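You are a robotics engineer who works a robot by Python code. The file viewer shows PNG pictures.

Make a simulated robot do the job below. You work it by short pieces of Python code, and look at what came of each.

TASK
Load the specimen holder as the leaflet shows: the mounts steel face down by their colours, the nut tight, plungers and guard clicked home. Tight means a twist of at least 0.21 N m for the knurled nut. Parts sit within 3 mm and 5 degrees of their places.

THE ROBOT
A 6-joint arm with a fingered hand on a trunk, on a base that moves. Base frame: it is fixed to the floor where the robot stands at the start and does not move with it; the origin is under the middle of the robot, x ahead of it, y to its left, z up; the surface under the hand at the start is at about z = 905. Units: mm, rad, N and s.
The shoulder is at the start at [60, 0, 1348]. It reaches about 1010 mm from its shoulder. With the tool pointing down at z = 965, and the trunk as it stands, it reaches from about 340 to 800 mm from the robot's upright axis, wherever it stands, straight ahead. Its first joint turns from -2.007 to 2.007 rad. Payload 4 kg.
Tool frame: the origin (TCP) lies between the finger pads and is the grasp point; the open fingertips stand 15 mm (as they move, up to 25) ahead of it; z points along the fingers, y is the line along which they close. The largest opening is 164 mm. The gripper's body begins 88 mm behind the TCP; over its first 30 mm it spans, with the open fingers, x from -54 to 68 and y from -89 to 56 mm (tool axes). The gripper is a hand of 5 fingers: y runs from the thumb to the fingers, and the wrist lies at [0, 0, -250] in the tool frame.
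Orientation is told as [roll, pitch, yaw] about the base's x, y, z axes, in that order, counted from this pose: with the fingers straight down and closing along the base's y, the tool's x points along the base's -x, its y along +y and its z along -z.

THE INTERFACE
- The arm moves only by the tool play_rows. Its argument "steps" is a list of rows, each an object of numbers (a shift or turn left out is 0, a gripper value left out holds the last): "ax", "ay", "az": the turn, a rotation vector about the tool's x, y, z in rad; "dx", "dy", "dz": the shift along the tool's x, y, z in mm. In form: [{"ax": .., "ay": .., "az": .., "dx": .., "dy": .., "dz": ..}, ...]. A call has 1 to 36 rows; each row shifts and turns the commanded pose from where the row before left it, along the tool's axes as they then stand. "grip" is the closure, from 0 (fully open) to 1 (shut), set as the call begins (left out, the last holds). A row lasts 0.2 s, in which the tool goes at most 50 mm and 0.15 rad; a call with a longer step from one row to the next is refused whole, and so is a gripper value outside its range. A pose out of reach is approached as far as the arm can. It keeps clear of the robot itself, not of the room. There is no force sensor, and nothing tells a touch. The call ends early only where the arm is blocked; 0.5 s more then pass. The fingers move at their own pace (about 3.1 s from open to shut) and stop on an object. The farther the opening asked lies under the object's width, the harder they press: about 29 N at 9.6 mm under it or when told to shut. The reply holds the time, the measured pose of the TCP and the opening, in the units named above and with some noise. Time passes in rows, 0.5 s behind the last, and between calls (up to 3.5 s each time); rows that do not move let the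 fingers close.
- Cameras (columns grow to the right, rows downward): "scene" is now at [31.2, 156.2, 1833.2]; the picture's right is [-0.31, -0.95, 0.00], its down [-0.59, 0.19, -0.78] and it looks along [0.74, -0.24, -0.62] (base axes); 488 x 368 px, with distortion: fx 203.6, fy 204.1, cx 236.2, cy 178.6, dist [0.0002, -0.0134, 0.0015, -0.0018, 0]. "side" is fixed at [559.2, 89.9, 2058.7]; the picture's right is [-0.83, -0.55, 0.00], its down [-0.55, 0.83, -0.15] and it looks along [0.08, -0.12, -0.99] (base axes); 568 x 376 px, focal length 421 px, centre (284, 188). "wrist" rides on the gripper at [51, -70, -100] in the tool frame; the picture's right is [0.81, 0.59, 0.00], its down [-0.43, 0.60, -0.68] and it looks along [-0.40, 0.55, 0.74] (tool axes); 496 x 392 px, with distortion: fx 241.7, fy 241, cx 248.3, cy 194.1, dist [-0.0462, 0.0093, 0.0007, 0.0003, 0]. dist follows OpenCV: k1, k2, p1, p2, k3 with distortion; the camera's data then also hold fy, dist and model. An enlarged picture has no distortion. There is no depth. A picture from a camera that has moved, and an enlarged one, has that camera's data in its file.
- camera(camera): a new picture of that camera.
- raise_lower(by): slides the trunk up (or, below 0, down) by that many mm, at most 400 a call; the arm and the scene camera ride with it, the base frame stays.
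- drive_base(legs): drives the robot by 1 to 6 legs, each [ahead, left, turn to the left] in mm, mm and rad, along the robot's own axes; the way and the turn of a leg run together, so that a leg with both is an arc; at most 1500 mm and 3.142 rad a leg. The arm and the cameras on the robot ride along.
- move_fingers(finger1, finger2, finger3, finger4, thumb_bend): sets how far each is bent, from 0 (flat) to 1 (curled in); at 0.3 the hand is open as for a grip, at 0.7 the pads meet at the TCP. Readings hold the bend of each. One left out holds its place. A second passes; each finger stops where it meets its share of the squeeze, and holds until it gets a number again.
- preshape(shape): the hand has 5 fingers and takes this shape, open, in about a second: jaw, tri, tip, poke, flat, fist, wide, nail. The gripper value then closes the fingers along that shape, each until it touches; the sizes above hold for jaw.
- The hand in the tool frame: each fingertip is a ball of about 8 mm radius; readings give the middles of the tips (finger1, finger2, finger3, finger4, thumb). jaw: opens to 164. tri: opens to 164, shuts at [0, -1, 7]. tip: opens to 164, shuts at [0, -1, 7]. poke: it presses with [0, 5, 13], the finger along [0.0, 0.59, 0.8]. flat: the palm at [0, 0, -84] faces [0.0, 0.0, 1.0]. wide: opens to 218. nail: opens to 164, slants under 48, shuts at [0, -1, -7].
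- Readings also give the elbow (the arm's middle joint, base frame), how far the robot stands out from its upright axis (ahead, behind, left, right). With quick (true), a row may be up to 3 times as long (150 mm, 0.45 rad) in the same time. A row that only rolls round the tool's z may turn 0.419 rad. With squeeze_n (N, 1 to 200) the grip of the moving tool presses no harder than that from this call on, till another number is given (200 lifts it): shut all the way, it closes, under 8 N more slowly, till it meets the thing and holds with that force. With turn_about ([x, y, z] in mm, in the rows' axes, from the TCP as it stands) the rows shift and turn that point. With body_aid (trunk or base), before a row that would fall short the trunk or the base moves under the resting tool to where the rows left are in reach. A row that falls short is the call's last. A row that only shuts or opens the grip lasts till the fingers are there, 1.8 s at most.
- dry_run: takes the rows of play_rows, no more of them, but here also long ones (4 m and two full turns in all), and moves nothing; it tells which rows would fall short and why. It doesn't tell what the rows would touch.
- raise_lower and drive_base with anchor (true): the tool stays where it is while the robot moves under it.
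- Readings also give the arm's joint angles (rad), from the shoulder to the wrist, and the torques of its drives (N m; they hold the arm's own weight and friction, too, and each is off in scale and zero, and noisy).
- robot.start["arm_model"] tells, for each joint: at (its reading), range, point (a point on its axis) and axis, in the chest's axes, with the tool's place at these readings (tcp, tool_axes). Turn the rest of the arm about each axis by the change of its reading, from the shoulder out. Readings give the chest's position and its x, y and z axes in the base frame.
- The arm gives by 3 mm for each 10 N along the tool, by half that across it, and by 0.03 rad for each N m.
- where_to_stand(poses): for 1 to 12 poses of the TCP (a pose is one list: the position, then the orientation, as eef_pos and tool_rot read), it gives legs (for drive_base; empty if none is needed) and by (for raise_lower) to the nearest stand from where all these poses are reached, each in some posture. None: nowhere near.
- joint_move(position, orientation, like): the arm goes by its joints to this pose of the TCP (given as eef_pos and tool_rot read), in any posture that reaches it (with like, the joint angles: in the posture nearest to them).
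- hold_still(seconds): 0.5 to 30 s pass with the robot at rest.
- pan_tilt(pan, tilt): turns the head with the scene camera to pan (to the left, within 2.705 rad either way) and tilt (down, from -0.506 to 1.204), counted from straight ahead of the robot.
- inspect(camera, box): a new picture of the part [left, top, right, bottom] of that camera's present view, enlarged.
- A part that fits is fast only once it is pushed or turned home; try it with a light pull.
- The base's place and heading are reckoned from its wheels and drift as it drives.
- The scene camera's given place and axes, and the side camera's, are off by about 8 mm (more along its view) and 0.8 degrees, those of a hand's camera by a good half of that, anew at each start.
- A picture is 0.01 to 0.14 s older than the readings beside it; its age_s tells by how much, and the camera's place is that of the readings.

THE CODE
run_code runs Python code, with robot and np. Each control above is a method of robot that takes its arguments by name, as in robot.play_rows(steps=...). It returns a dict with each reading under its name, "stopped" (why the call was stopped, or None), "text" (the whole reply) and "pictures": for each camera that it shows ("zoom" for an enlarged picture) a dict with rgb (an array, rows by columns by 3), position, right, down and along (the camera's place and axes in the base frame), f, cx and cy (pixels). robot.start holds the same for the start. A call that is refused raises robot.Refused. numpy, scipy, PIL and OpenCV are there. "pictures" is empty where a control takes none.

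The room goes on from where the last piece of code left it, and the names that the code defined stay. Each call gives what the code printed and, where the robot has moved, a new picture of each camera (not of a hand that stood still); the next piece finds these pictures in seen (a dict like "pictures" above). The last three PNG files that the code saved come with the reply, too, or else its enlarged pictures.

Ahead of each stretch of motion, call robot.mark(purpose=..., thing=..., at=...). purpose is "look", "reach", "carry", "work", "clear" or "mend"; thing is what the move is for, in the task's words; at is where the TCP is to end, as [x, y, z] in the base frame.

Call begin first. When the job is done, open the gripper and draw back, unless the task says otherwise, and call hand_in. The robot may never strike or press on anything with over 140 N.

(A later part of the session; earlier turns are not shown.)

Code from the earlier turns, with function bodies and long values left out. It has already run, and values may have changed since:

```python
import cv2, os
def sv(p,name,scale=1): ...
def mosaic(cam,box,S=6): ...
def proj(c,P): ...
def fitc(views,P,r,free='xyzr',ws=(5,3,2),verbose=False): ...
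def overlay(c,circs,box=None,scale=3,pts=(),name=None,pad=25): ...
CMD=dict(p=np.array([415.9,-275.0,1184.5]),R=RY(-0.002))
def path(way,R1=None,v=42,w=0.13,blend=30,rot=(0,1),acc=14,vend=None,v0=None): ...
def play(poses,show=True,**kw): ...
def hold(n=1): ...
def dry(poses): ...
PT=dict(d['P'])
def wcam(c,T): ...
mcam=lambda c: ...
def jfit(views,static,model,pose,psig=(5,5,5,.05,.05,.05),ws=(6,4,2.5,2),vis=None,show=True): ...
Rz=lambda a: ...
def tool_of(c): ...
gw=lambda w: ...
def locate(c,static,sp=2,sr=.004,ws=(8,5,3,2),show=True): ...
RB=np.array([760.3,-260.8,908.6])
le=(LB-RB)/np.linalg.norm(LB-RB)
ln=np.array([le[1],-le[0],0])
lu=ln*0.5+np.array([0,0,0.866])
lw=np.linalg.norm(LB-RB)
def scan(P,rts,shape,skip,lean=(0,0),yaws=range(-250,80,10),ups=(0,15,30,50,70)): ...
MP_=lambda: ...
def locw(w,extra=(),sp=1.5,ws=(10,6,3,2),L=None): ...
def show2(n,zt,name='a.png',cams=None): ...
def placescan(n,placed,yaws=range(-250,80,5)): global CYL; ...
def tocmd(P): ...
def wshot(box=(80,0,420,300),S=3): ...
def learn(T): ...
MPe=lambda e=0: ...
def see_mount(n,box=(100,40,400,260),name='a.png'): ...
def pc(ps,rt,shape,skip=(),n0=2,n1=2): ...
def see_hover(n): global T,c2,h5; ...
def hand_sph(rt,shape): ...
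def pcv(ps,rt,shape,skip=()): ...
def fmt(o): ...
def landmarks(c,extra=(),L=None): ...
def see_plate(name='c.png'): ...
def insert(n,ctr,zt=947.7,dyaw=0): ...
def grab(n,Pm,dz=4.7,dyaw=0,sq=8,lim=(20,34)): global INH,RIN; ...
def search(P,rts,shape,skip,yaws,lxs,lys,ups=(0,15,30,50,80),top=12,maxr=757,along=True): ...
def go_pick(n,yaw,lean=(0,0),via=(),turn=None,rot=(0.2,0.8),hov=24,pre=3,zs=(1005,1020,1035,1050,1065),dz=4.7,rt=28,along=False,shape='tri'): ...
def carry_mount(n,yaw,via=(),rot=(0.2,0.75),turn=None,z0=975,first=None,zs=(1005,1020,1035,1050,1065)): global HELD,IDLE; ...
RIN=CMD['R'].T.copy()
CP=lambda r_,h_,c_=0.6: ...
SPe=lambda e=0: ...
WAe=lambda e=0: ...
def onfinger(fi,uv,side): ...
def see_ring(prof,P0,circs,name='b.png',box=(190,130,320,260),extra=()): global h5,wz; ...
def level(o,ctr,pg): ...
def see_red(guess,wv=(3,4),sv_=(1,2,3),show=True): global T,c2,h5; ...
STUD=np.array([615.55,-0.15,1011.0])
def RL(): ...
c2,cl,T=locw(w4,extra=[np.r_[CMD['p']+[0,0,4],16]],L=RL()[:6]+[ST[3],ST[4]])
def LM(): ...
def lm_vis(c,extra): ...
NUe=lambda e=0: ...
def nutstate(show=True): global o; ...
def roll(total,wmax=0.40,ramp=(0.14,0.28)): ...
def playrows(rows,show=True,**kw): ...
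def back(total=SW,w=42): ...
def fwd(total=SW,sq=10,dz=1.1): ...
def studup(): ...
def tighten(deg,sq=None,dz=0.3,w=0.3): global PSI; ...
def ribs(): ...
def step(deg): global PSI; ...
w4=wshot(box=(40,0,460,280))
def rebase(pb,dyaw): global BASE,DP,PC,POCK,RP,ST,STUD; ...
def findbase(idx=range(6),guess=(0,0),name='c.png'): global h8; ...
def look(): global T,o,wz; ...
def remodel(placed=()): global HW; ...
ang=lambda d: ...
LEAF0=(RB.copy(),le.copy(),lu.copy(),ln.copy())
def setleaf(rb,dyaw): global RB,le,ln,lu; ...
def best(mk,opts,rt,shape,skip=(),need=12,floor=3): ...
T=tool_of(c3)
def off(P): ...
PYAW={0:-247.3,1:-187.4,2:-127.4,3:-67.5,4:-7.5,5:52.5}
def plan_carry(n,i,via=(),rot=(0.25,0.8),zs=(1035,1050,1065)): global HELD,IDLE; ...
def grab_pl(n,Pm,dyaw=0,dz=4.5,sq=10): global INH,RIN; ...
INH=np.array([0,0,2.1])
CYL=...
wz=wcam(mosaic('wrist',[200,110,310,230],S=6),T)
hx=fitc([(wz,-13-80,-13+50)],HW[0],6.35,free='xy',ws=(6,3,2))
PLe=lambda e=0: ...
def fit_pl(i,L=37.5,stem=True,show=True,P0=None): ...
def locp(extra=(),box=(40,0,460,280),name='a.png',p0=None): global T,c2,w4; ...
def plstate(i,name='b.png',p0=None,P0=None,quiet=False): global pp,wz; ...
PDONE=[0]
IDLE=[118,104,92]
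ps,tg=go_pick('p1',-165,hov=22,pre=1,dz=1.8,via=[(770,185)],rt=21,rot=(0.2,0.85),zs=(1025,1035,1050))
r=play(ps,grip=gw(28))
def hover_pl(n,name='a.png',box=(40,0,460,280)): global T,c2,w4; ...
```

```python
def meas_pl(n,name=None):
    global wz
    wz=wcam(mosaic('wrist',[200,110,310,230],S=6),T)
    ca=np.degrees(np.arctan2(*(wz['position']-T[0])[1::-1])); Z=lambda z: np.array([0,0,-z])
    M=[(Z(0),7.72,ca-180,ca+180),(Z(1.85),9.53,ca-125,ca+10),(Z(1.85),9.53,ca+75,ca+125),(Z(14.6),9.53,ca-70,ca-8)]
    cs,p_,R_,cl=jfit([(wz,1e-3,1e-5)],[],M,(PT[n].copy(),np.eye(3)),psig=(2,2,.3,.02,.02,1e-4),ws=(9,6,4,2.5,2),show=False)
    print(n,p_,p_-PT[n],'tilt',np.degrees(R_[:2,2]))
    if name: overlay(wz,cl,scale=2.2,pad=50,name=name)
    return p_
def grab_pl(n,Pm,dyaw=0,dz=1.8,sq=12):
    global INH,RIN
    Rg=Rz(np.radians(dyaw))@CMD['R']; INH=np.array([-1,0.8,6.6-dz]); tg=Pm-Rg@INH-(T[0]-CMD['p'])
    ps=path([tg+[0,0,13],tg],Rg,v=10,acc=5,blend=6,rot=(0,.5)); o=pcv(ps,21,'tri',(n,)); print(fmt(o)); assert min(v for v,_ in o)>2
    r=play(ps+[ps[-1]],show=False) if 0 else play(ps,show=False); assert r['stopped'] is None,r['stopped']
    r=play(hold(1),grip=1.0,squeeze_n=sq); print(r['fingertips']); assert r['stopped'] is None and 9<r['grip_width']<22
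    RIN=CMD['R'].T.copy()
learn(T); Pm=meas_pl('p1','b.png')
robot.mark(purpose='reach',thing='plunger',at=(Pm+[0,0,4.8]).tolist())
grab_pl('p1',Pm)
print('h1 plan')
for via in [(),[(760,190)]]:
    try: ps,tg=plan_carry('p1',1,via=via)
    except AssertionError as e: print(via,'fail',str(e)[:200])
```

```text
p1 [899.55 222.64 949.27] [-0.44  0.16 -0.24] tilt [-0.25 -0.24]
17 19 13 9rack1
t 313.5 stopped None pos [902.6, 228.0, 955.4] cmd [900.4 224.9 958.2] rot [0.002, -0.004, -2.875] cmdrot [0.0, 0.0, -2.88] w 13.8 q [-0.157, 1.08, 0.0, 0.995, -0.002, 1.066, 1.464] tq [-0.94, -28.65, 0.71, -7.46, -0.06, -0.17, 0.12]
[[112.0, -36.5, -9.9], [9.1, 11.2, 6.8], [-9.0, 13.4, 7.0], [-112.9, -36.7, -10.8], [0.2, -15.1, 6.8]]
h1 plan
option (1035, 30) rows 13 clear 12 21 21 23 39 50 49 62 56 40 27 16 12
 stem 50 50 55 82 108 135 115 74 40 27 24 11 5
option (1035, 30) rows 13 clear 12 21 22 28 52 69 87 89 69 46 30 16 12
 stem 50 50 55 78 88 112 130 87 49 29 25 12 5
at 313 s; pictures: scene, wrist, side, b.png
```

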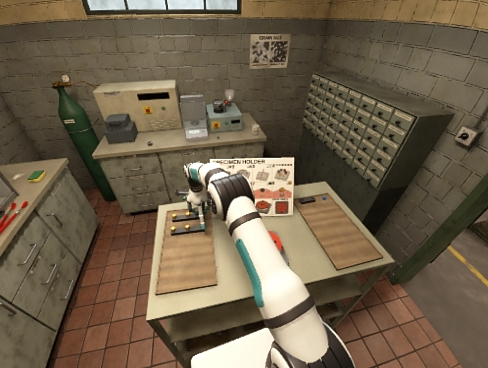

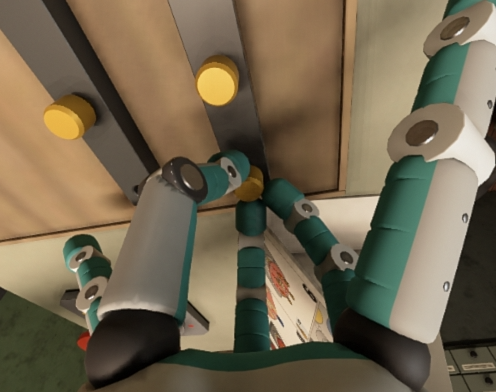

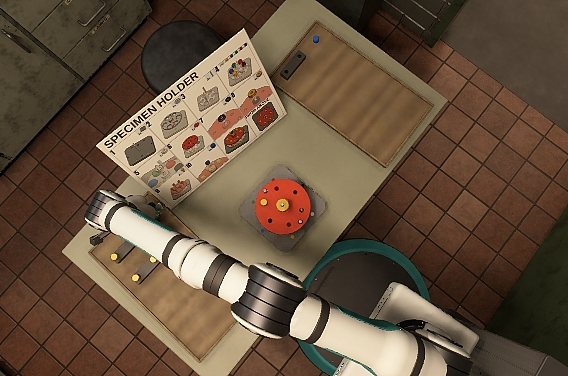

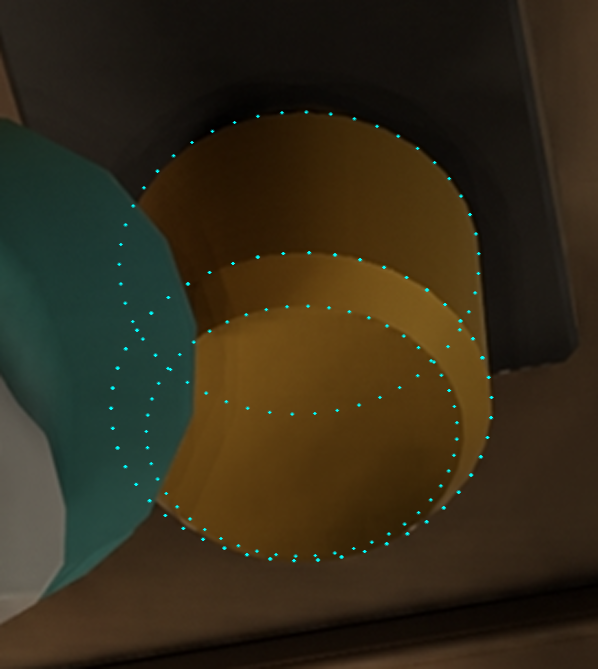

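```python
CYL['p1']=(*PT['p1'][:2],9.2,949.5); cy=CYL.pop('p1')
hover_pl('p1',name=None); p_=meas_pl('p1','b.png'); print('rel tool',T[1].T@(p_-T[0]))
```

```text
located: shift [1.7  0.02 1.48] turn [ 0.53 -0.1  -0.77] {0: (27, 0.7), 1: (28, 0.5)}
tool [901.96 223.78 955.5 ] cmd [900.35 224.89 958.16] off [ 1.61 -1.11 -2.66] model off [-0.03 -1.21 -4.09]
p1 [899.76 223.48 948.46] [-0.24  1.   -1.05] tilt [0.57 1.76]
rel tool [-2.21 -0.27  7.04]
at 313 s; pictures: b.png
```

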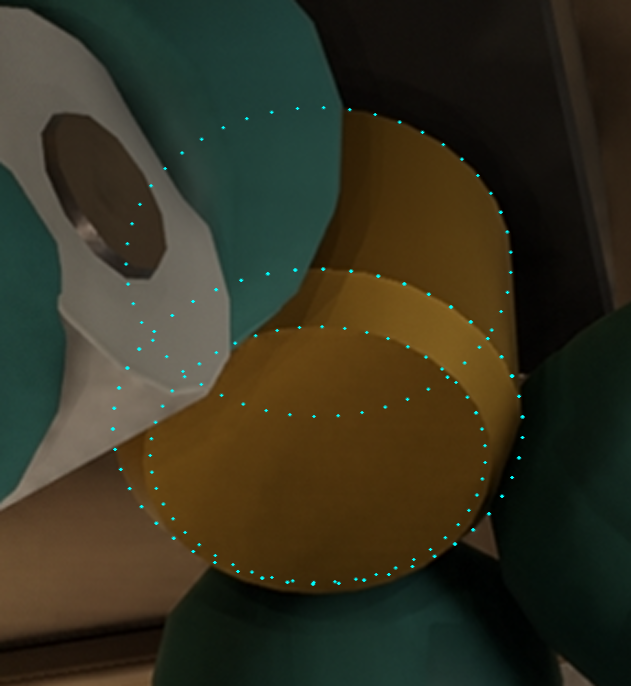

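```python
INH=np.array([-1.4,0.4,6.0])
ps,tg=plan_carry('p1',1,via=())
robot.mark(purpose='carry',thing='plunger',at=(tg-[0,0,28]).tolist())
r=play(ps,squeeze_n=16); print(r['fingertips'])
def over_hole(i,name='b.png'):
    global wz,hx,PL,tipv
    locp([np.r_[CMD['p']-[0,0,20],16],np.r_[STUD[:2],990,20]],name='a.png')
    wz=wcam(mosaic('wrist',[200,110,310,230],S=6),T); ca=PYAW[i]+234
    hx=fitc([(wz,ca-80,ca+50)],HW[i],6.35,free='xy'); p_,R_,cl=fit_pl(i,show=False); tipv=p_-R_[:,2]*37.5; PL=(p_,R_)
    print('hole',hx[:3],'vs map',hx[:2]-HW[i][:2],'head',p_,'rel tool',T[1].T@(p_-T[0]),'tilt',np.degrees(R_[:2,2]),'tip',tipv,'tip-hole',tipv-hx[:3],'tool-cmd',T[0]-CMD['p'])
    overlay(wz,cl+[hx],scale=1.8,pad=50,name=name)
over_hole(1)
```

```text
option (1035, 30) rows 13 clear 12 21 21 22 38 49 49 61 56 40 28 17 13
 stem 50 50 55 82 107 135 115 75 40 26 23 11 5
t 316.7 stopped None pos [636.4, 49.6, 1010.1] cmd [ 633.8   48.4 1012.3] rot [0.003, 0.001, 3.015] cmdrot [0.0, 0.0, 3.012] w 13.0 q [0.155, 0.344, 0.0, 2.143, -0.003, 0.651, 1.545] tq [-1.05, -16.93, 0.85, -6.36, -0.16, 0.0, 0.12]
[[89.1, -28.7, 4.6], [7.9, 10.1, 6.0], [-9.0, 13.4, 7.0], [-90.5, -28.9, 5.1], [-0.2, -14.3, 5.6]]
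 located: shift [ 2.1  -0.97 -1.55] turn [-0.41 -0.22  0.72] {0: (6, 1.8), 1: (12, 1.0), 2: (15, 1.5), 3: (25, 1.2), 4: (36, 0.3), 5: (36, 0.3)}
 tool [ 636.3    47.45 1011.06] cmd [ 633.8    48.39 1012.33] [0.38 0.28 0.72]
hole [632.73  47.65 964.15] vs map [ 0.05 -0.64] head [ 633.92   46.98 1003.6 ] rel tool [-2.3   0.77  7.46] tilt [-0.98  1.92] tip [634.56  45.72 966.13] tip-hole [ 1.83 -1.93  1.98] tool-cmd [ 2.49 -0.94 -1.27]
at 317 s; pictures: scene, wrist, side, a.png, b.png
```

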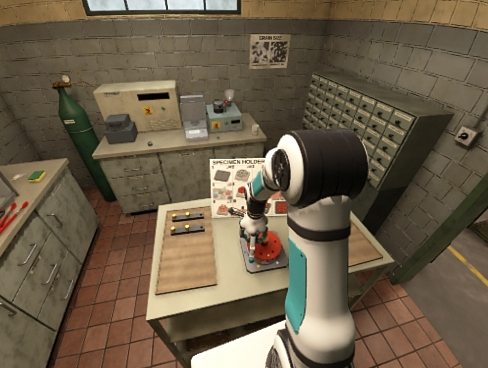

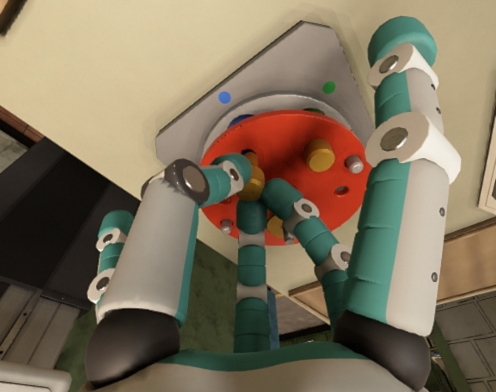

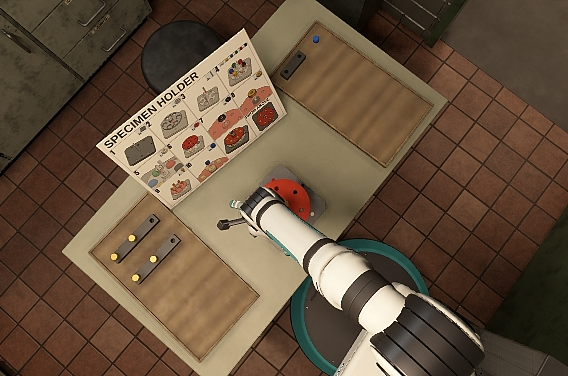

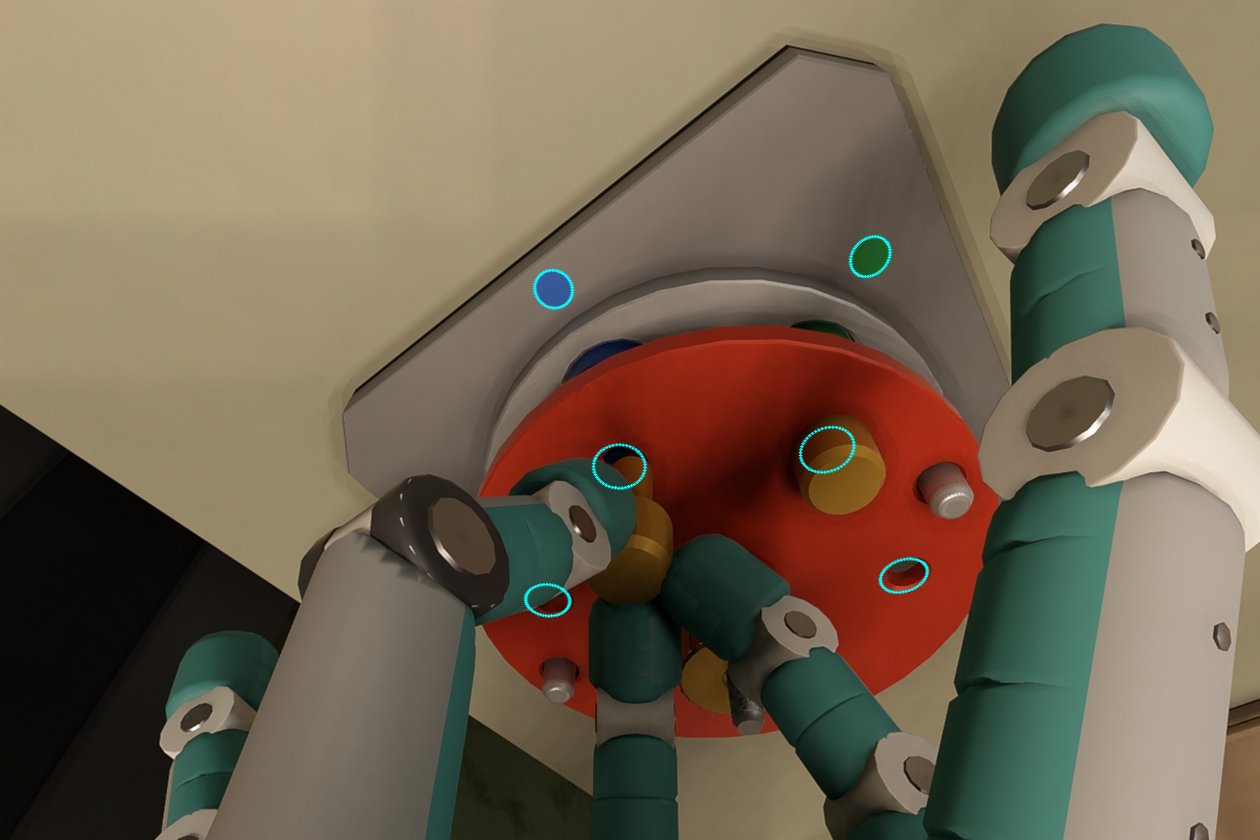

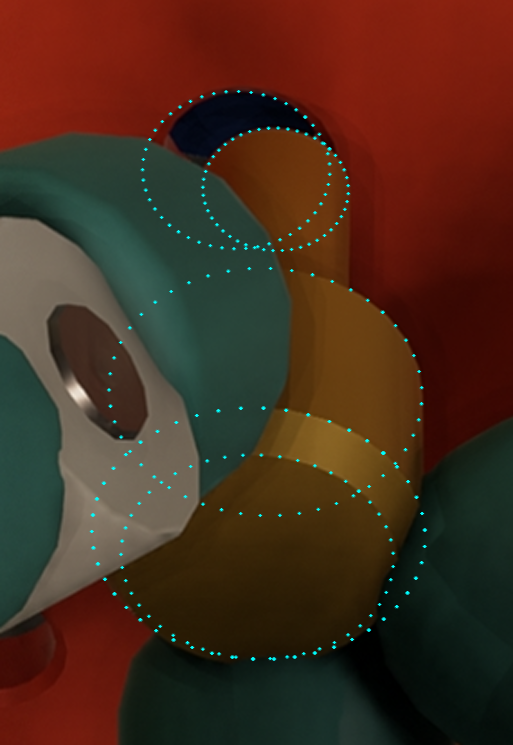

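```python
def insert_pl(i,hole=None,zpush=977.5,sq=22):
    global OFFL
    h=(0.7*HW[i][:2]+0.3*hx[:2]) if hole is None else np.array(hole,float); a=CMD['p'].copy(); gap=tipv[2]-964.15
    d1=h-tipv[:2]; d2=h-PL[0][:2]; zs=a[2]-(PL[0][2]-978.65); OFFL=T[0]-CMD['p']
    way=[np.r_[a[:2]+d1,a[2]-min(gap*0.3,1.5)],np.r_[a[:2]+d1,a[2]-gap-5],np.r_[a[:2]+d2,zs+5],np.r_[a[:2]+d2,zpush]]
    ps=path(way,v=5.5,acc=2.0,blend=1.5,v0=1.5); print(np.array([p for p,_ in ps])-np.r_[a[:2],0])
    robot.mark(purpose='work',thing='plunger',at=np.r_[h,984].tolist())
    r=play(ps,squeeze_n=sq); print(r['fingertips']); return r
learn(T)
r=insert_pl(1)
plstate(1,'c.png',p0=np.r_[(CMD['p']+OFFL)[:2],984],P0=np.r_[HW[1][:2],978.7])
```

```text
[[  -1.27    1.63 1011.86]
 [  -1.86    2.38 1008.54]
 [  -1.78    2.22 1003.71]
 [  -1.54    1.75  998.85]
 [  -1.3     1.28  993.99]
 [  -1.22    1.12  989.1 ]
 [  -1.22    1.12  984.22]
 [  -1.22    1.12  980.07]
 [  -1.22    1.12  977.5 ]]
t 318.6 stopped None pos [636.5, 49.3, 981.5] cmd [632.6  49.5 977.5] rot [0.003, 0.006, 3.016] cmdrot [0.0, 0.0, 3.012] w 14.1 q [0.155, 0.408, 0.0, 2.145, -0.005, 0.583, 1.548] tq [-2.17, -9.92, 0.72, -2.19, 0.16, -0.14, 0.17]
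[[89.1, -28.7, 4.6], [6.6, 10.9, 6.2], [-9.0, 13.4, 7.0], [-90.5, -28.9, 5.1], [-0.3, -13.8, 6.3]]
 located: shift [ 0.71 -1.13 -0.69] turn [-0.91 -0.39 -2.26] {0: (5, 2.0), 1: (21, 1.4), 2: (36, 0.2), 3: (36, 0.1)}
 tool [635.66  47.5  983.35] cmd [632.59  49.51 977.5 ] [ 0.85  0.51 -2.26]
head top [632.86  46.66 977.79] off hole [ 0.17 -1.63 13.64] tilt [ 0.76 -0.  ] rel tool [-2.67  1.19  5.56] tool-cmd [ 3.08 -2.01  5.85]
at 319 s; pictures: scene, wrist, side, c.png
```

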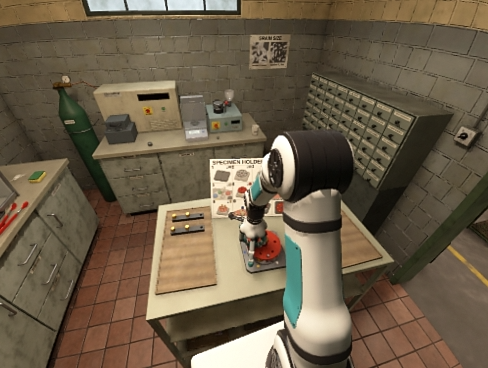

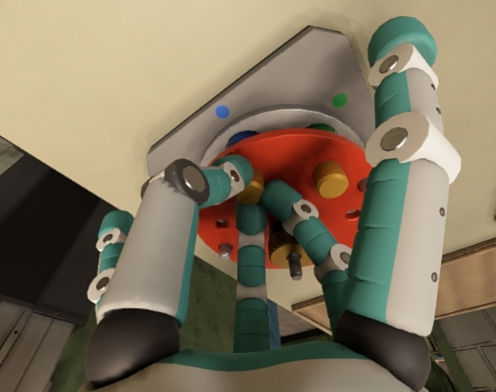

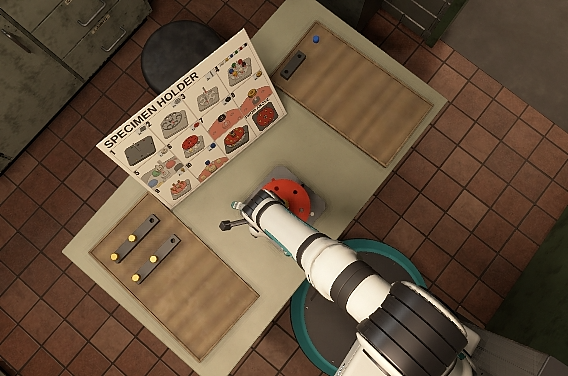

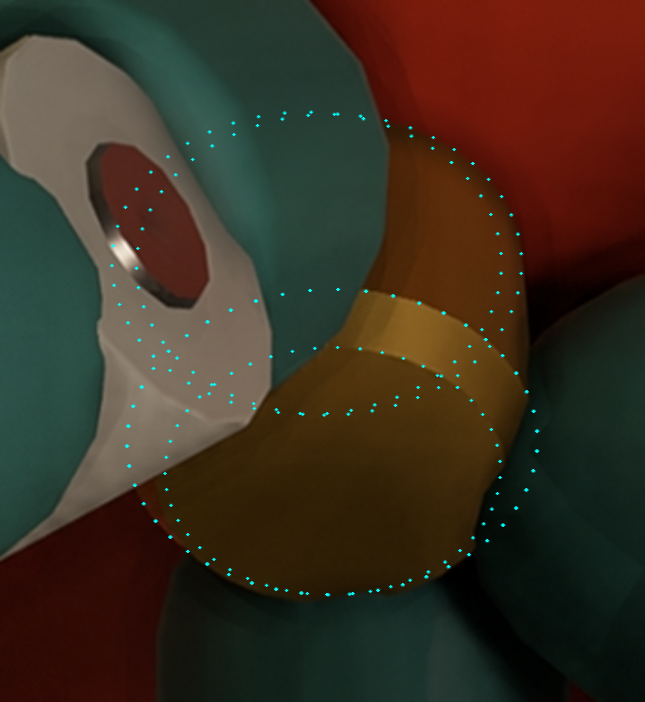

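```python
def tug(i,up=3.3,name='c.png'):
    z=T[0][2]+up; t0=T[0].copy(); h0=pp.copy()
    robot.mark(purpose='work',thing='plunger',at=[*CMD['p'][:2].tolist(),float(z)])
    r=play(path([np.r_[CMD['p'][:2],z]],v=5,acc=3))
    plstate(i,name,p0=t0+[0,0,1],P0=h0); print('head rose',pp-h0)
tug(1)
```

```text
t 319.4 stopped None pos [636.0, 50.8, 982.8] cmd [632.6  49.5 986.6] rot [0.003, 0.002, 3.014] cmdrot [0.0, 0.0, 3.012] w 14.0 q [0.154, 0.401, 0.0, 2.149, -0.005, 0.59, 1.548] tq [-1.58, -17.85, 0.76, -5.19, 0.25, 0.2, 0.04]
 located: shift [-0.11  0.1  -0.13] turn [-0.58  0.18 -1.88] {0: (10, 1.8), 1: (19, 1.4), 2: (36, 0.1), 3: (36, 0.1)}
 tool [635.4   47.66 984.27] cmd [632.59  49.51 986.65] [ 0.59 -0.1  -1.88]
head top [632.71  46.62 977.68] off hole [ 0.02 -1.67 13.53] tilt [ 0.62 -0.11] rel tool [-2.53  1.38  6.59] tool-cmd [ 2.81 -1.85 -2.38]
head rose [-0.15 -0.04 -0.11]
at 319 s; pictures: scene, wrist, side, c.png
```

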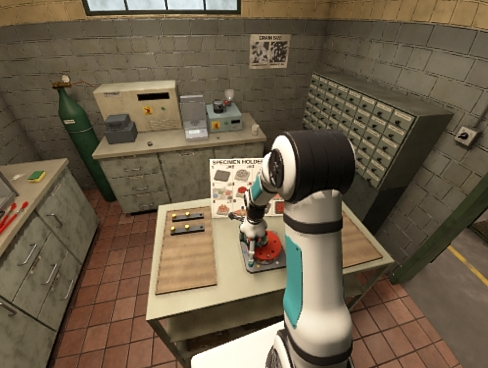

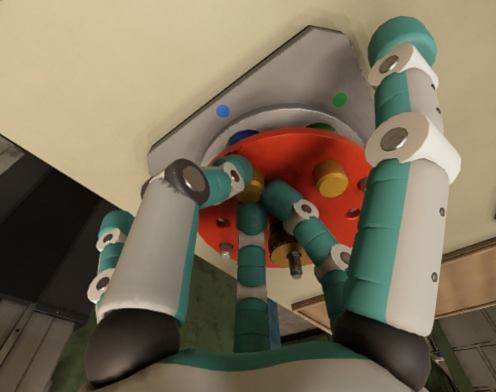

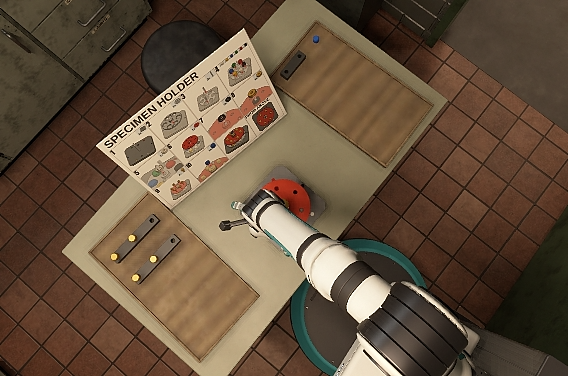

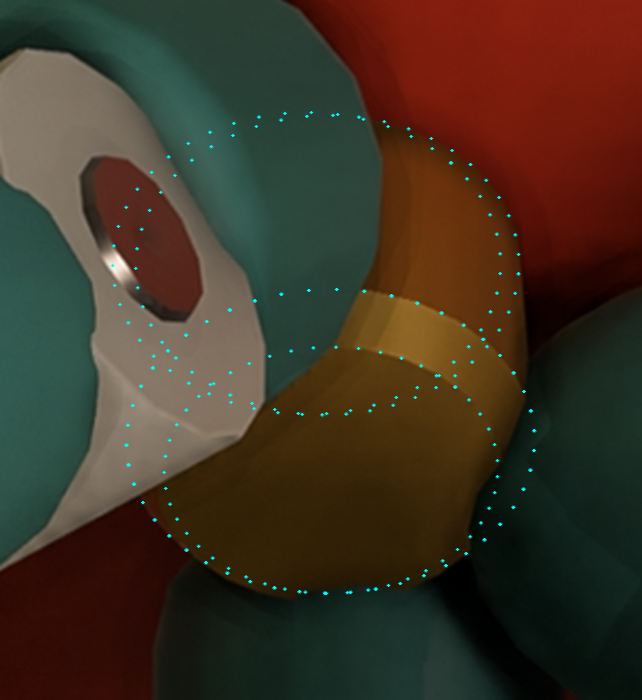

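```python
tug(1,up=4.3)
```

```text
t 319.9 stopped None pos [636.8, 49.7, 983.6] cmd [632.6  49.5 988.6] rot [0.001, 0.002, 3.014] cmdrot [0.0, 0.0, 3.012] w 14.2 q [0.155, 0.4, 0.0, 2.149, -0.003, 0.592, 1.546] tq [-1.42, -19.67, 0.78, -6.14, 0.19, 0.14, 0.05]
 located: shift [ 0.05  0.2  -0.24] turn [-0.92  0.03 -1.6 ] {0: (7, 1.4), 1: (24, 1.1), 2: (23, 1.3), 3: (36, 0.2), 4: (36, 0.1)}
 tool [635.33  47.87 985.1 ] cmd [632.59  49.51 988.57] [ 0.91  0.09 -1.6 ]
head top [632.54  46.73 977.79] off hole [-0.15 -1.56 13.64] tilt [0.55 0.11] rel tool [-2.61  1.49  7.31] tool-cmd [ 2.74 -1.64 -3.47]
head rose [-0.17  0.11  0.11]
at 320 s; pictures: scene, wrist, side, c.png
```

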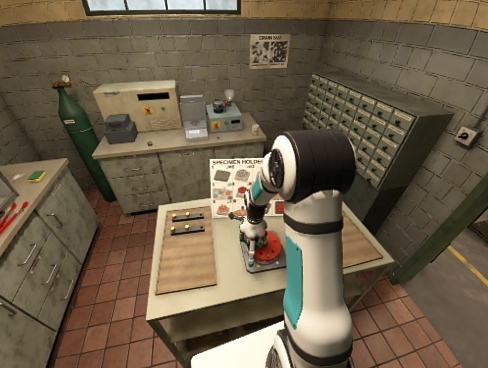

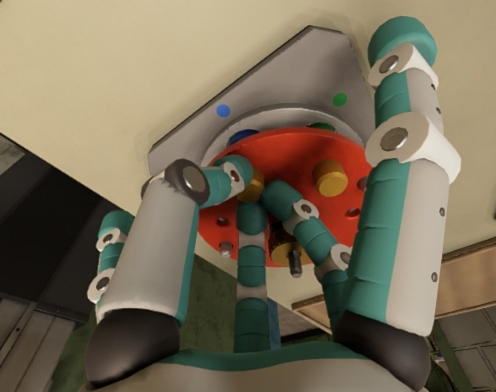

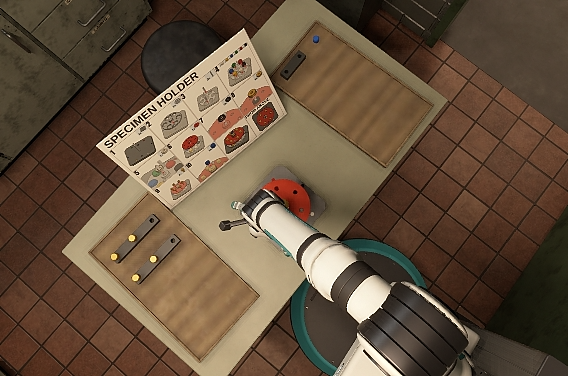

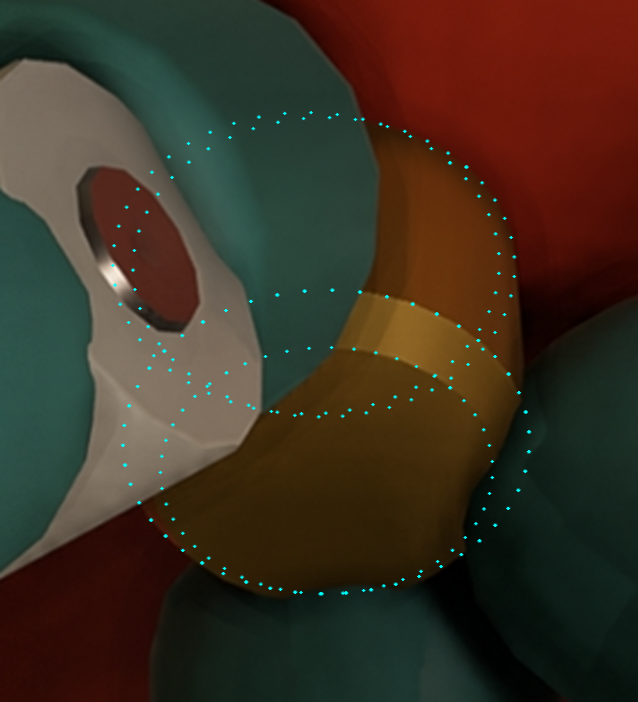

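```python
def next_pl(n,yaw,i_done,via=(),lean=(0,0),rot=(0.2,0.85),zs=(1025,1035,1050),go=True):
    global IDLE,r
    IDLE=[118,104,92]; remodel([k for k in PDONE if k!=i_done])
    ps,tg=go_pick(n,yaw,lean=lean,hov=22,pre=1,dz=2.5,via=via,rt=21,rot=rot,zs=zs)
    if i_done not in PDONE: PDONE.append(i_done)
    remodel(PDONE); o=pcv(ps,21,'tri',(n,)); print(' with it',fmt(o)); assert min(v for v,_ in o[4:])>8 and 'every row' in dry(ps)
    if go:
        robot.mark(purpose='reach',thing='plunger',at=tg.tolist())
        r=play(ps,grip=gw(28)); print(r['fingertips']); hover_pl(n)
next_pl('p5',-127.4,1)
learn(T); Pm=meas_pl('p5','b.png')
```

```text
option (1025, 20) rows 15 clear 3nut 3nut 6nut 20 44 56 76 78 77 74 58 55 43 27 21
every row is in reach
fingertips at the last pose, as now bent (base frame): [[860.0, 390.0, 972.0], [843.0, 300.0, 971.0], [835.0, 286.0, 9
 with it 3nut 3nut 6nut 20 32 56 76 78 77 74 58 55 43 27 21
t 324.4 stopped None pos [830.2, 302.9, 975.2] cmd [828.8 298.3 979.1] rot [0.006, -0.001, -2.22] cmdrot [0.0, 0.0, -2.224] w 28.2 q [-0.288, 0.878, 0.0, 1.321, -0.003, 0.937, 0.941] tq [-0.57, -26.91, 0.68, -6.97, -0.07, -0.12, 0.07]
[[111.9, -36.0, -11.0], [12.4, 18.5, 6.2], [-12.7, 18.4, 7.5], [-113.1, -37.7, -11.1], [-0.2, -21.8, 7.1]]
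 located: shift [-0.47 -0.28 -0.52] turn [ 0.43 -1.38 -1.94] {0: (36, 0.8), 1: (14, 0.2), 2: (23, 0.3), 3: (28, 0.8)}
tool [829.95 298.24 975.15] cmd [828.77 298.32 979.12] off [ 1.18 -0.08 -3.96] model off [ 1.69  0.22 -3.44]
p5 [830.38 298.12 948.7 ] [-0.06 -0.41 -0.86] tilt [ 0.2  -0.42]
at 324 s; pictures: scene, wrist, side, a.png, b.png
```

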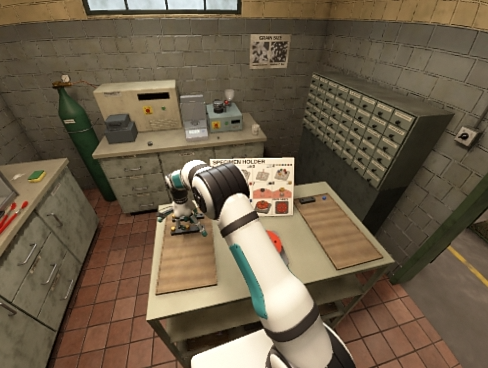

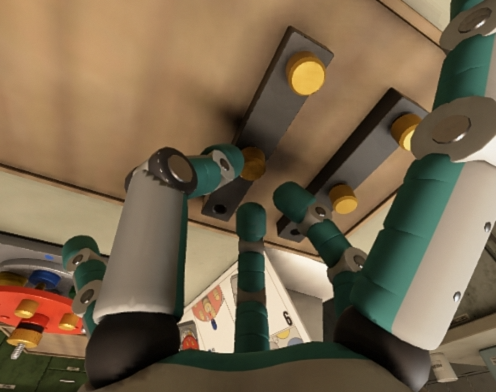

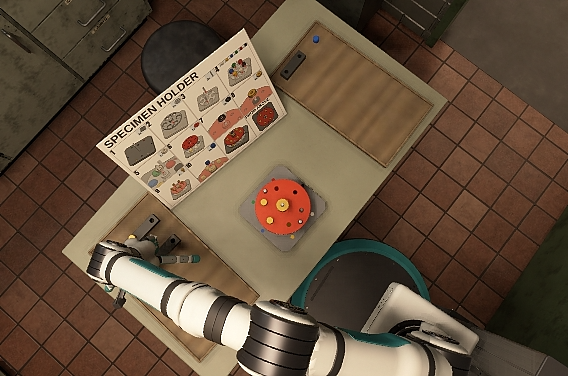

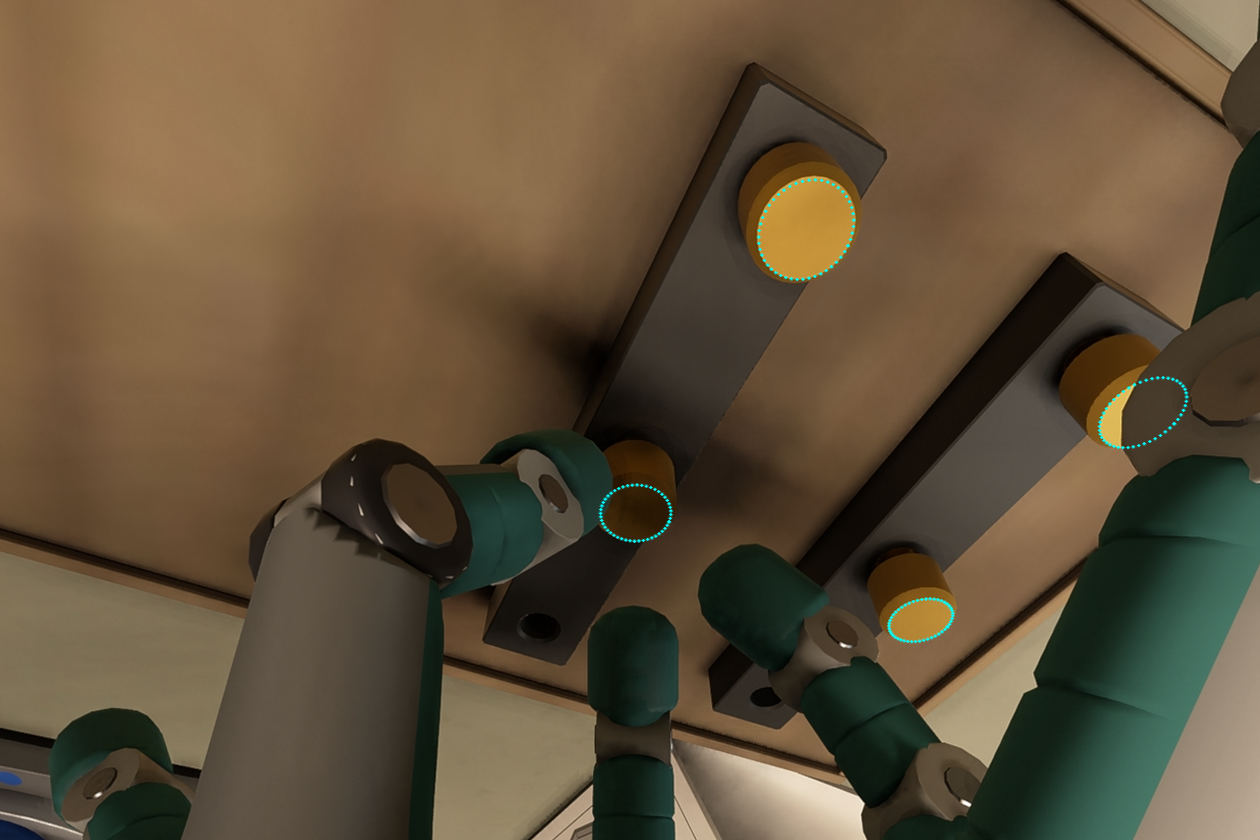

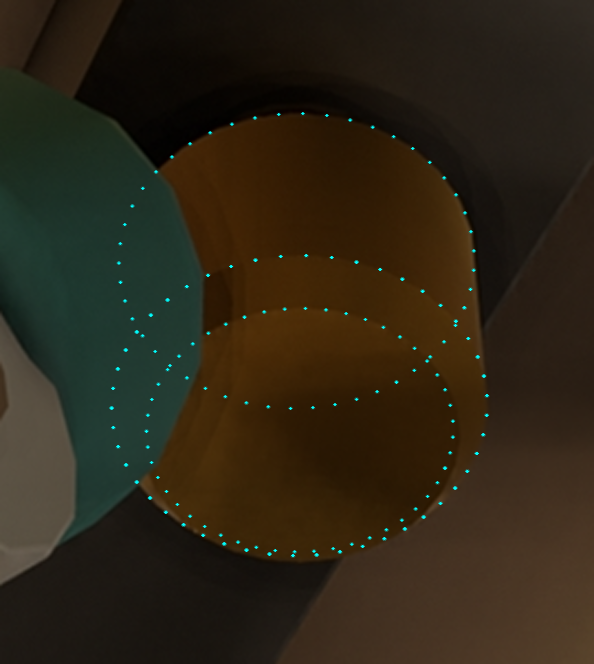

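```python
Pm=np.array([830.45,298.45,949.3])
robot.mark(purpose='reach',thing='plunger',at=(Pm+[0,0,3.8]).tolist())
grab_pl('p5',Pm,dz=2.8)
INH=np.array([-1.4,0.6,5.5])
ps,tg=plan_carry('p5',2,via=())
robot.mark(purpose='carry',thing='plunger',at=(tg-[0,0,28]).tolist())
r=play(ps,squeeze_n=16); print(r['fingertips'])
over_hole(2)
```

```text
18 16 12 8rack2
t 327.4 stopped None pos [830.2, 303.0, 956.0] cmd [829.2 299.8 957.1] rot [0.006, -0.001, -2.22] cmdrot [0.0, 0.0, -2.224] w 13.6 q [-0.288, 0.913, 0.0, 1.318, -0.003, 0.906, 0.942] tq [-0.39, -27.34, 0.75, -7.06, -0.09, -0.06, 0.04]
[[99.4, -31.2, 1.0], [9.0, 12.6, 8.0], [-8.9, 12.9, 6.7], [-98.7, -31.7, 0.1], [0.0, -14.6, 7.1]]
option (1035, 30) rows 14 clear 11 17 28 43 52 70 66 47 46 37 25 22 17 13
 stem 51 51 56 85 125 167 124 84 47 21 17 23 11 5
t 330.6 stopped None pos [588.0, 33.1, 1011.2] cmd [ 585.9   31.1 1012.2] rot [0.0, -0.006, -2.22] cmdrot [0.0, 0.0, -2.224] w 13.4 q [0.22, 0.253, 0.0, 2.278, -0.007, 0.613, 0.436] tq [-1.07, -15.05, 0.67, -5.66, -0.16, -0.03, 0.13]
[[88.5, -28.0, 5.8], [8.7, 11.7, 5.3], [-9.3, 11.9, 7.0], [-89.0, -27.9, 5.5], [-0.1, -13.9, 6.1]]
 located: shift [ 0.79 -1.44 -0.14] turn [-0.39 -0.4  -0.01] {0: (16, 1.3), 1: (7, 2.0), 2: (16, 0.7), 3: (36, 0.2), 4: (36, 0.1)}
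 tool [ 587.58   29.47 1012.03] cmd [ 585.86   31.11 1012.24] [ 0.55 -0.07 -0.01]
hole [587.33  28.29 964.15] vs map [ 0.95 -1.2 ] head [ 587.75   27.82 1007.52] rel tool [-1.21  1.13  4.51] tilt [-0.79 -0.47] tip [588.27  28.13 970.02] tip-hole [ 0.93 -0.16  5.87] tool-cmd [ 1.73 -1.64 -0.21]
at 331 s; pictures: scene, wrist, side, a.png, b.png
```

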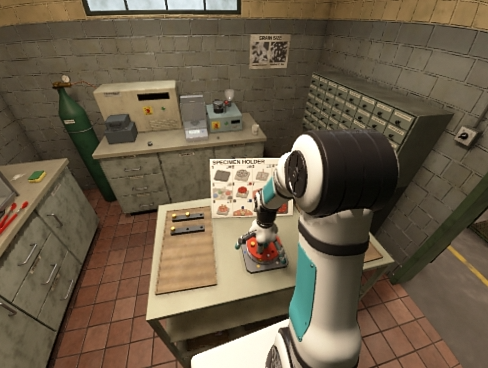

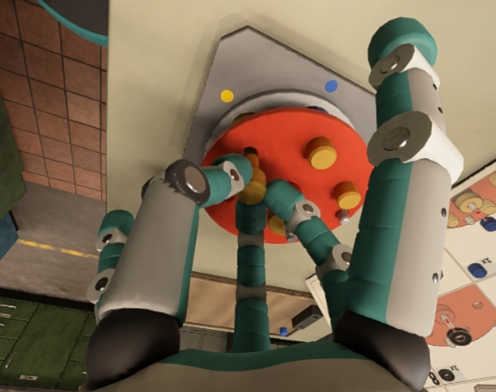

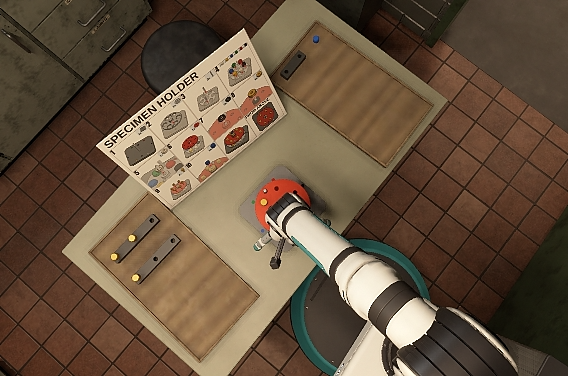

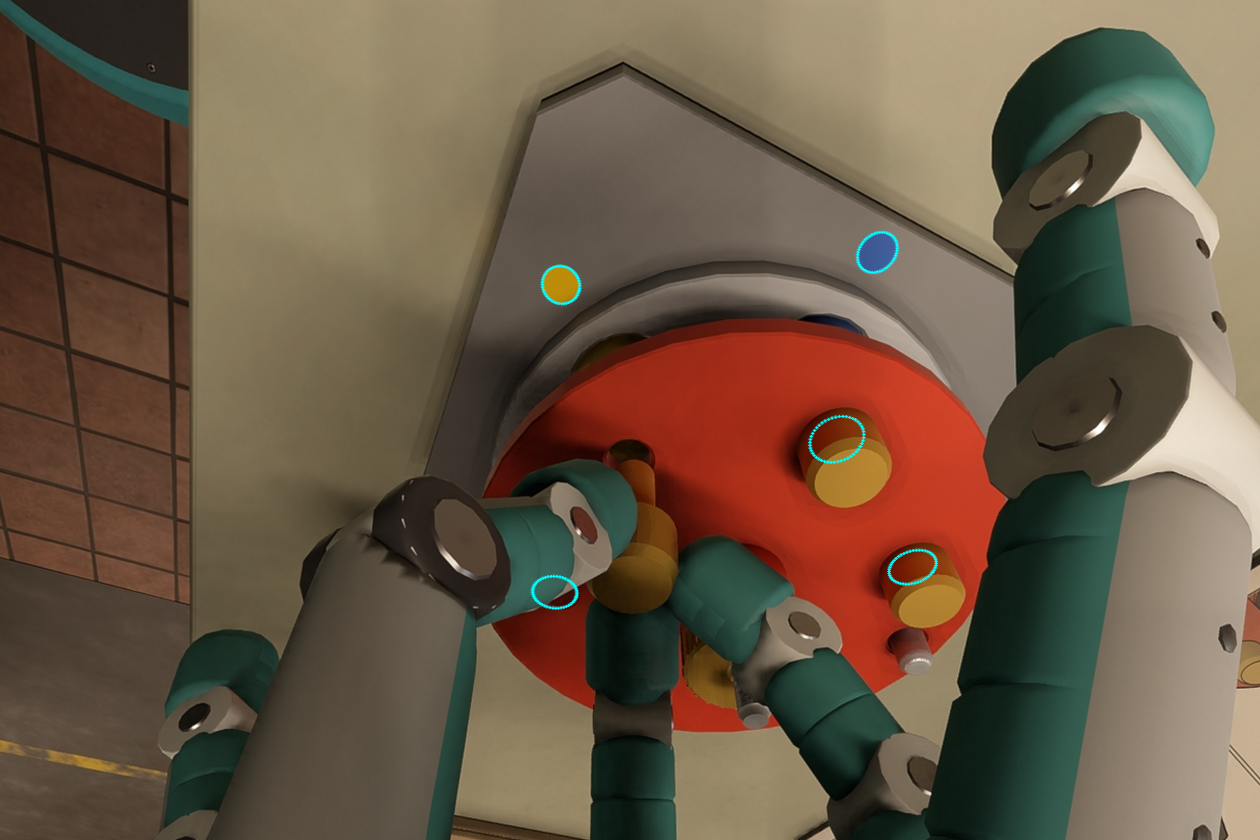

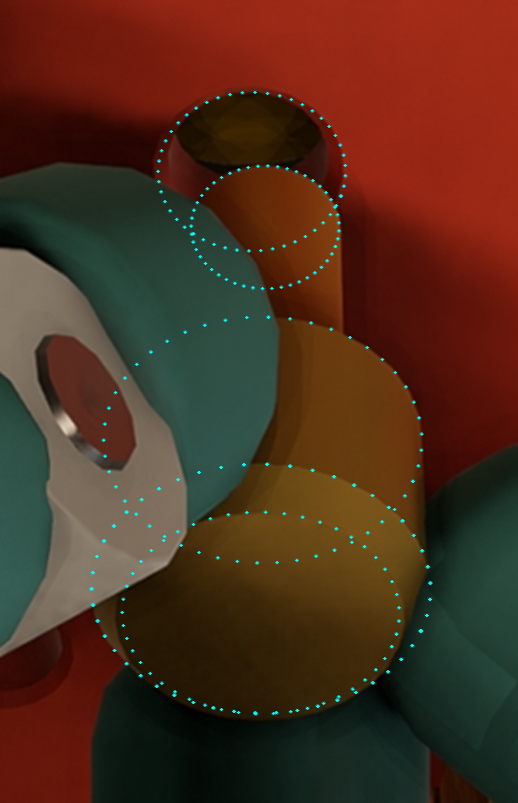

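```python
_lmv=lm_vis
def lm_vis(c,extra): return [q for q in _lmv(c,extra) if not(q[0][2]>950 and any(np.linalg.norm((np.asarray(q[0])-HW[i])[:2])<4 for i in PDONE))]
learn(T)
r=insert_pl(2,hole=hx[:2]+[-0.15,0.1],zpush=976.0)
plstate(2,None,p0=np.r_[(CMD['p']+OFFL)[:2],982],P0=np.r_[hx[:2],978.7])
assert pp[2]<979.6
tug(2,up=4.6)
```

```text
[[  -1.02    0.24 1010.04]
 [  -1.08    0.26 1005.61]
 [  -1.04    0.29 1000.17]
 [  -0.82    0.41  994.72]
 [  -0.61    0.54  989.28]
 [  -0.57    0.57  983.83]
 [  -0.57    0.57  978.96]
 [  -0.57    0.57  976.  ]]
t 332.6 stopped None pos [588.4, 32.1, 978.3] cmd [585.3  31.7 976. ] rot [0.006, -0.005, -2.219] cmdrot [0.0, 0.0, -2.224] w 14.2 q [0.216, 0.333, 0.0, 2.279, -0.012, 0.525, 0.445] tq [-1.42, -11.43, 0.8, -3.23, 0.09, -0.14, 0.09]
[[88.5, -28.0, 5.8], [7.4, 9.1, 4.7], [-8.9, 9.8, 5.9], [-89.0, -27.9, 5.5], [0.1, -11.6, 4.8]]
 located: shift [ 0.94 -0.83 -2.36] turn [ 0.44 -0.7  -0.52] {0: (28, 1.1), 1: (36, 0.2), 2: (36, 0.1)}
 tool [587.98  29.23 979.62] cmd [585.29  31.67 976.  ] [ 0.28  0.78 -0.52]
head top [587.78  27.08 977.22] off hole [ 1.4  -2.41 13.07] tilt [0.2  0.11] rel tool [-1.84  1.15  2.4 ] tool-cmd [ 2.69 -2.44  3.62]
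t 333.7 stopped None pos [587.0, 31.1, 979.9] cmd [585.3  31.7 984.2] rot [0.0, -0.006, -2.222] cmdrot [0.0, 0.0, -2.224] w 13.2 q [0.218, 0.326, 0.0, 2.283, -0.009, 0.532, 0.44] tq [-0.65, -18.51, 0.91, -6.13, -0.05, 0.04, 0.03]
 located: shift [-0.59  0.2   0.44] turn [ 0.14 -0.35  0.05] {0: (28, 1.4), 1: (36, 0.2), 2: (36, 0.1)}
 tool [587.43  29.45 981.06] cmd [585.29  31.67 984.22] [0.19 0.33 0.05]
head top [587.64  27.27 977.19] off hole [ 1.26 -2.21 13.04] tilt [0.18 0.16] rel tool [-1.6   1.49  3.87] tool-cmd [ 2.14 -2.23 -3.16]
head rose [-0.13  0.2  -0.03]
at 334 s; pictures: scene, wrist, side, c.png
```

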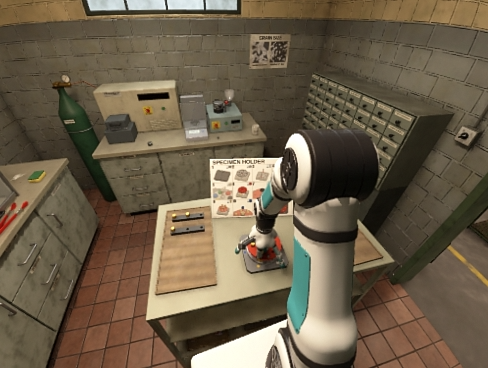

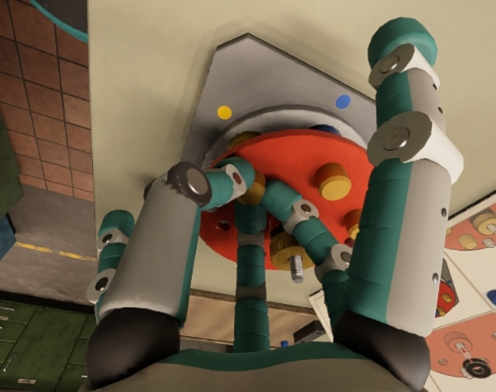

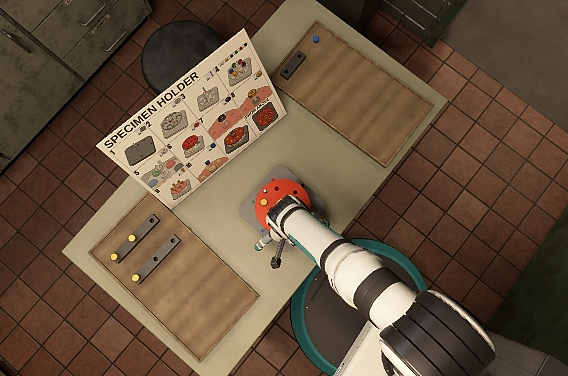

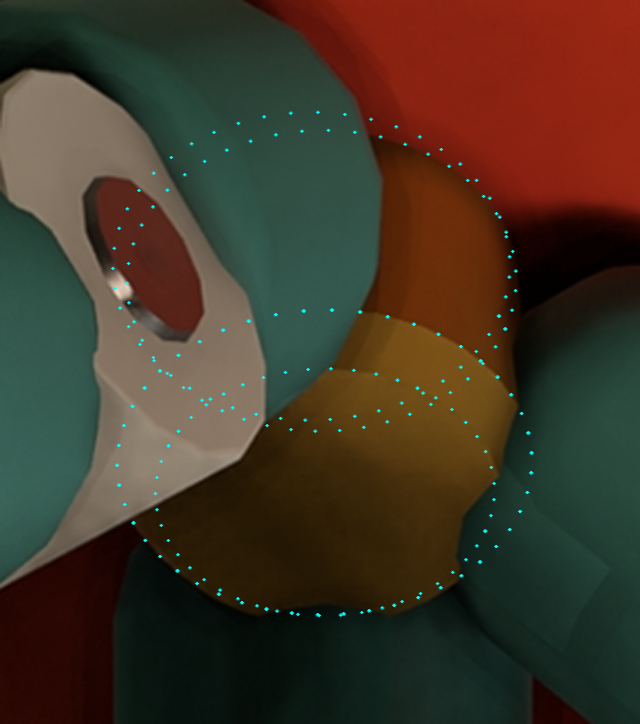

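```python
print(lw)
h9=mcam(mosaic('side',[60,20,300,260],S=4))
im=h9['rgb'].copy()
def leafpts(rb,e,u,n): return [rb,rb+e*lw,rb+e*lw+u*297,rb+u*297]
for pts,col in ((leafpts(RB,le,lu,ln),(0,255,255)),(leafpts(*LEAF0),(255,0,255))):
    U=proj(h9,np.array(pts)); cv2.polylines(im,[(U*16).astype(np.int32)],True,col,1,cv2.LINE_AA,4)
sv(cv2.resize(im,None,fx=1.4,fy=1.4,interpolation=cv2.INTER_CUBIC),'a.png')
```

```text
419.26344939667706
at 334 s; pictures: a.png
```

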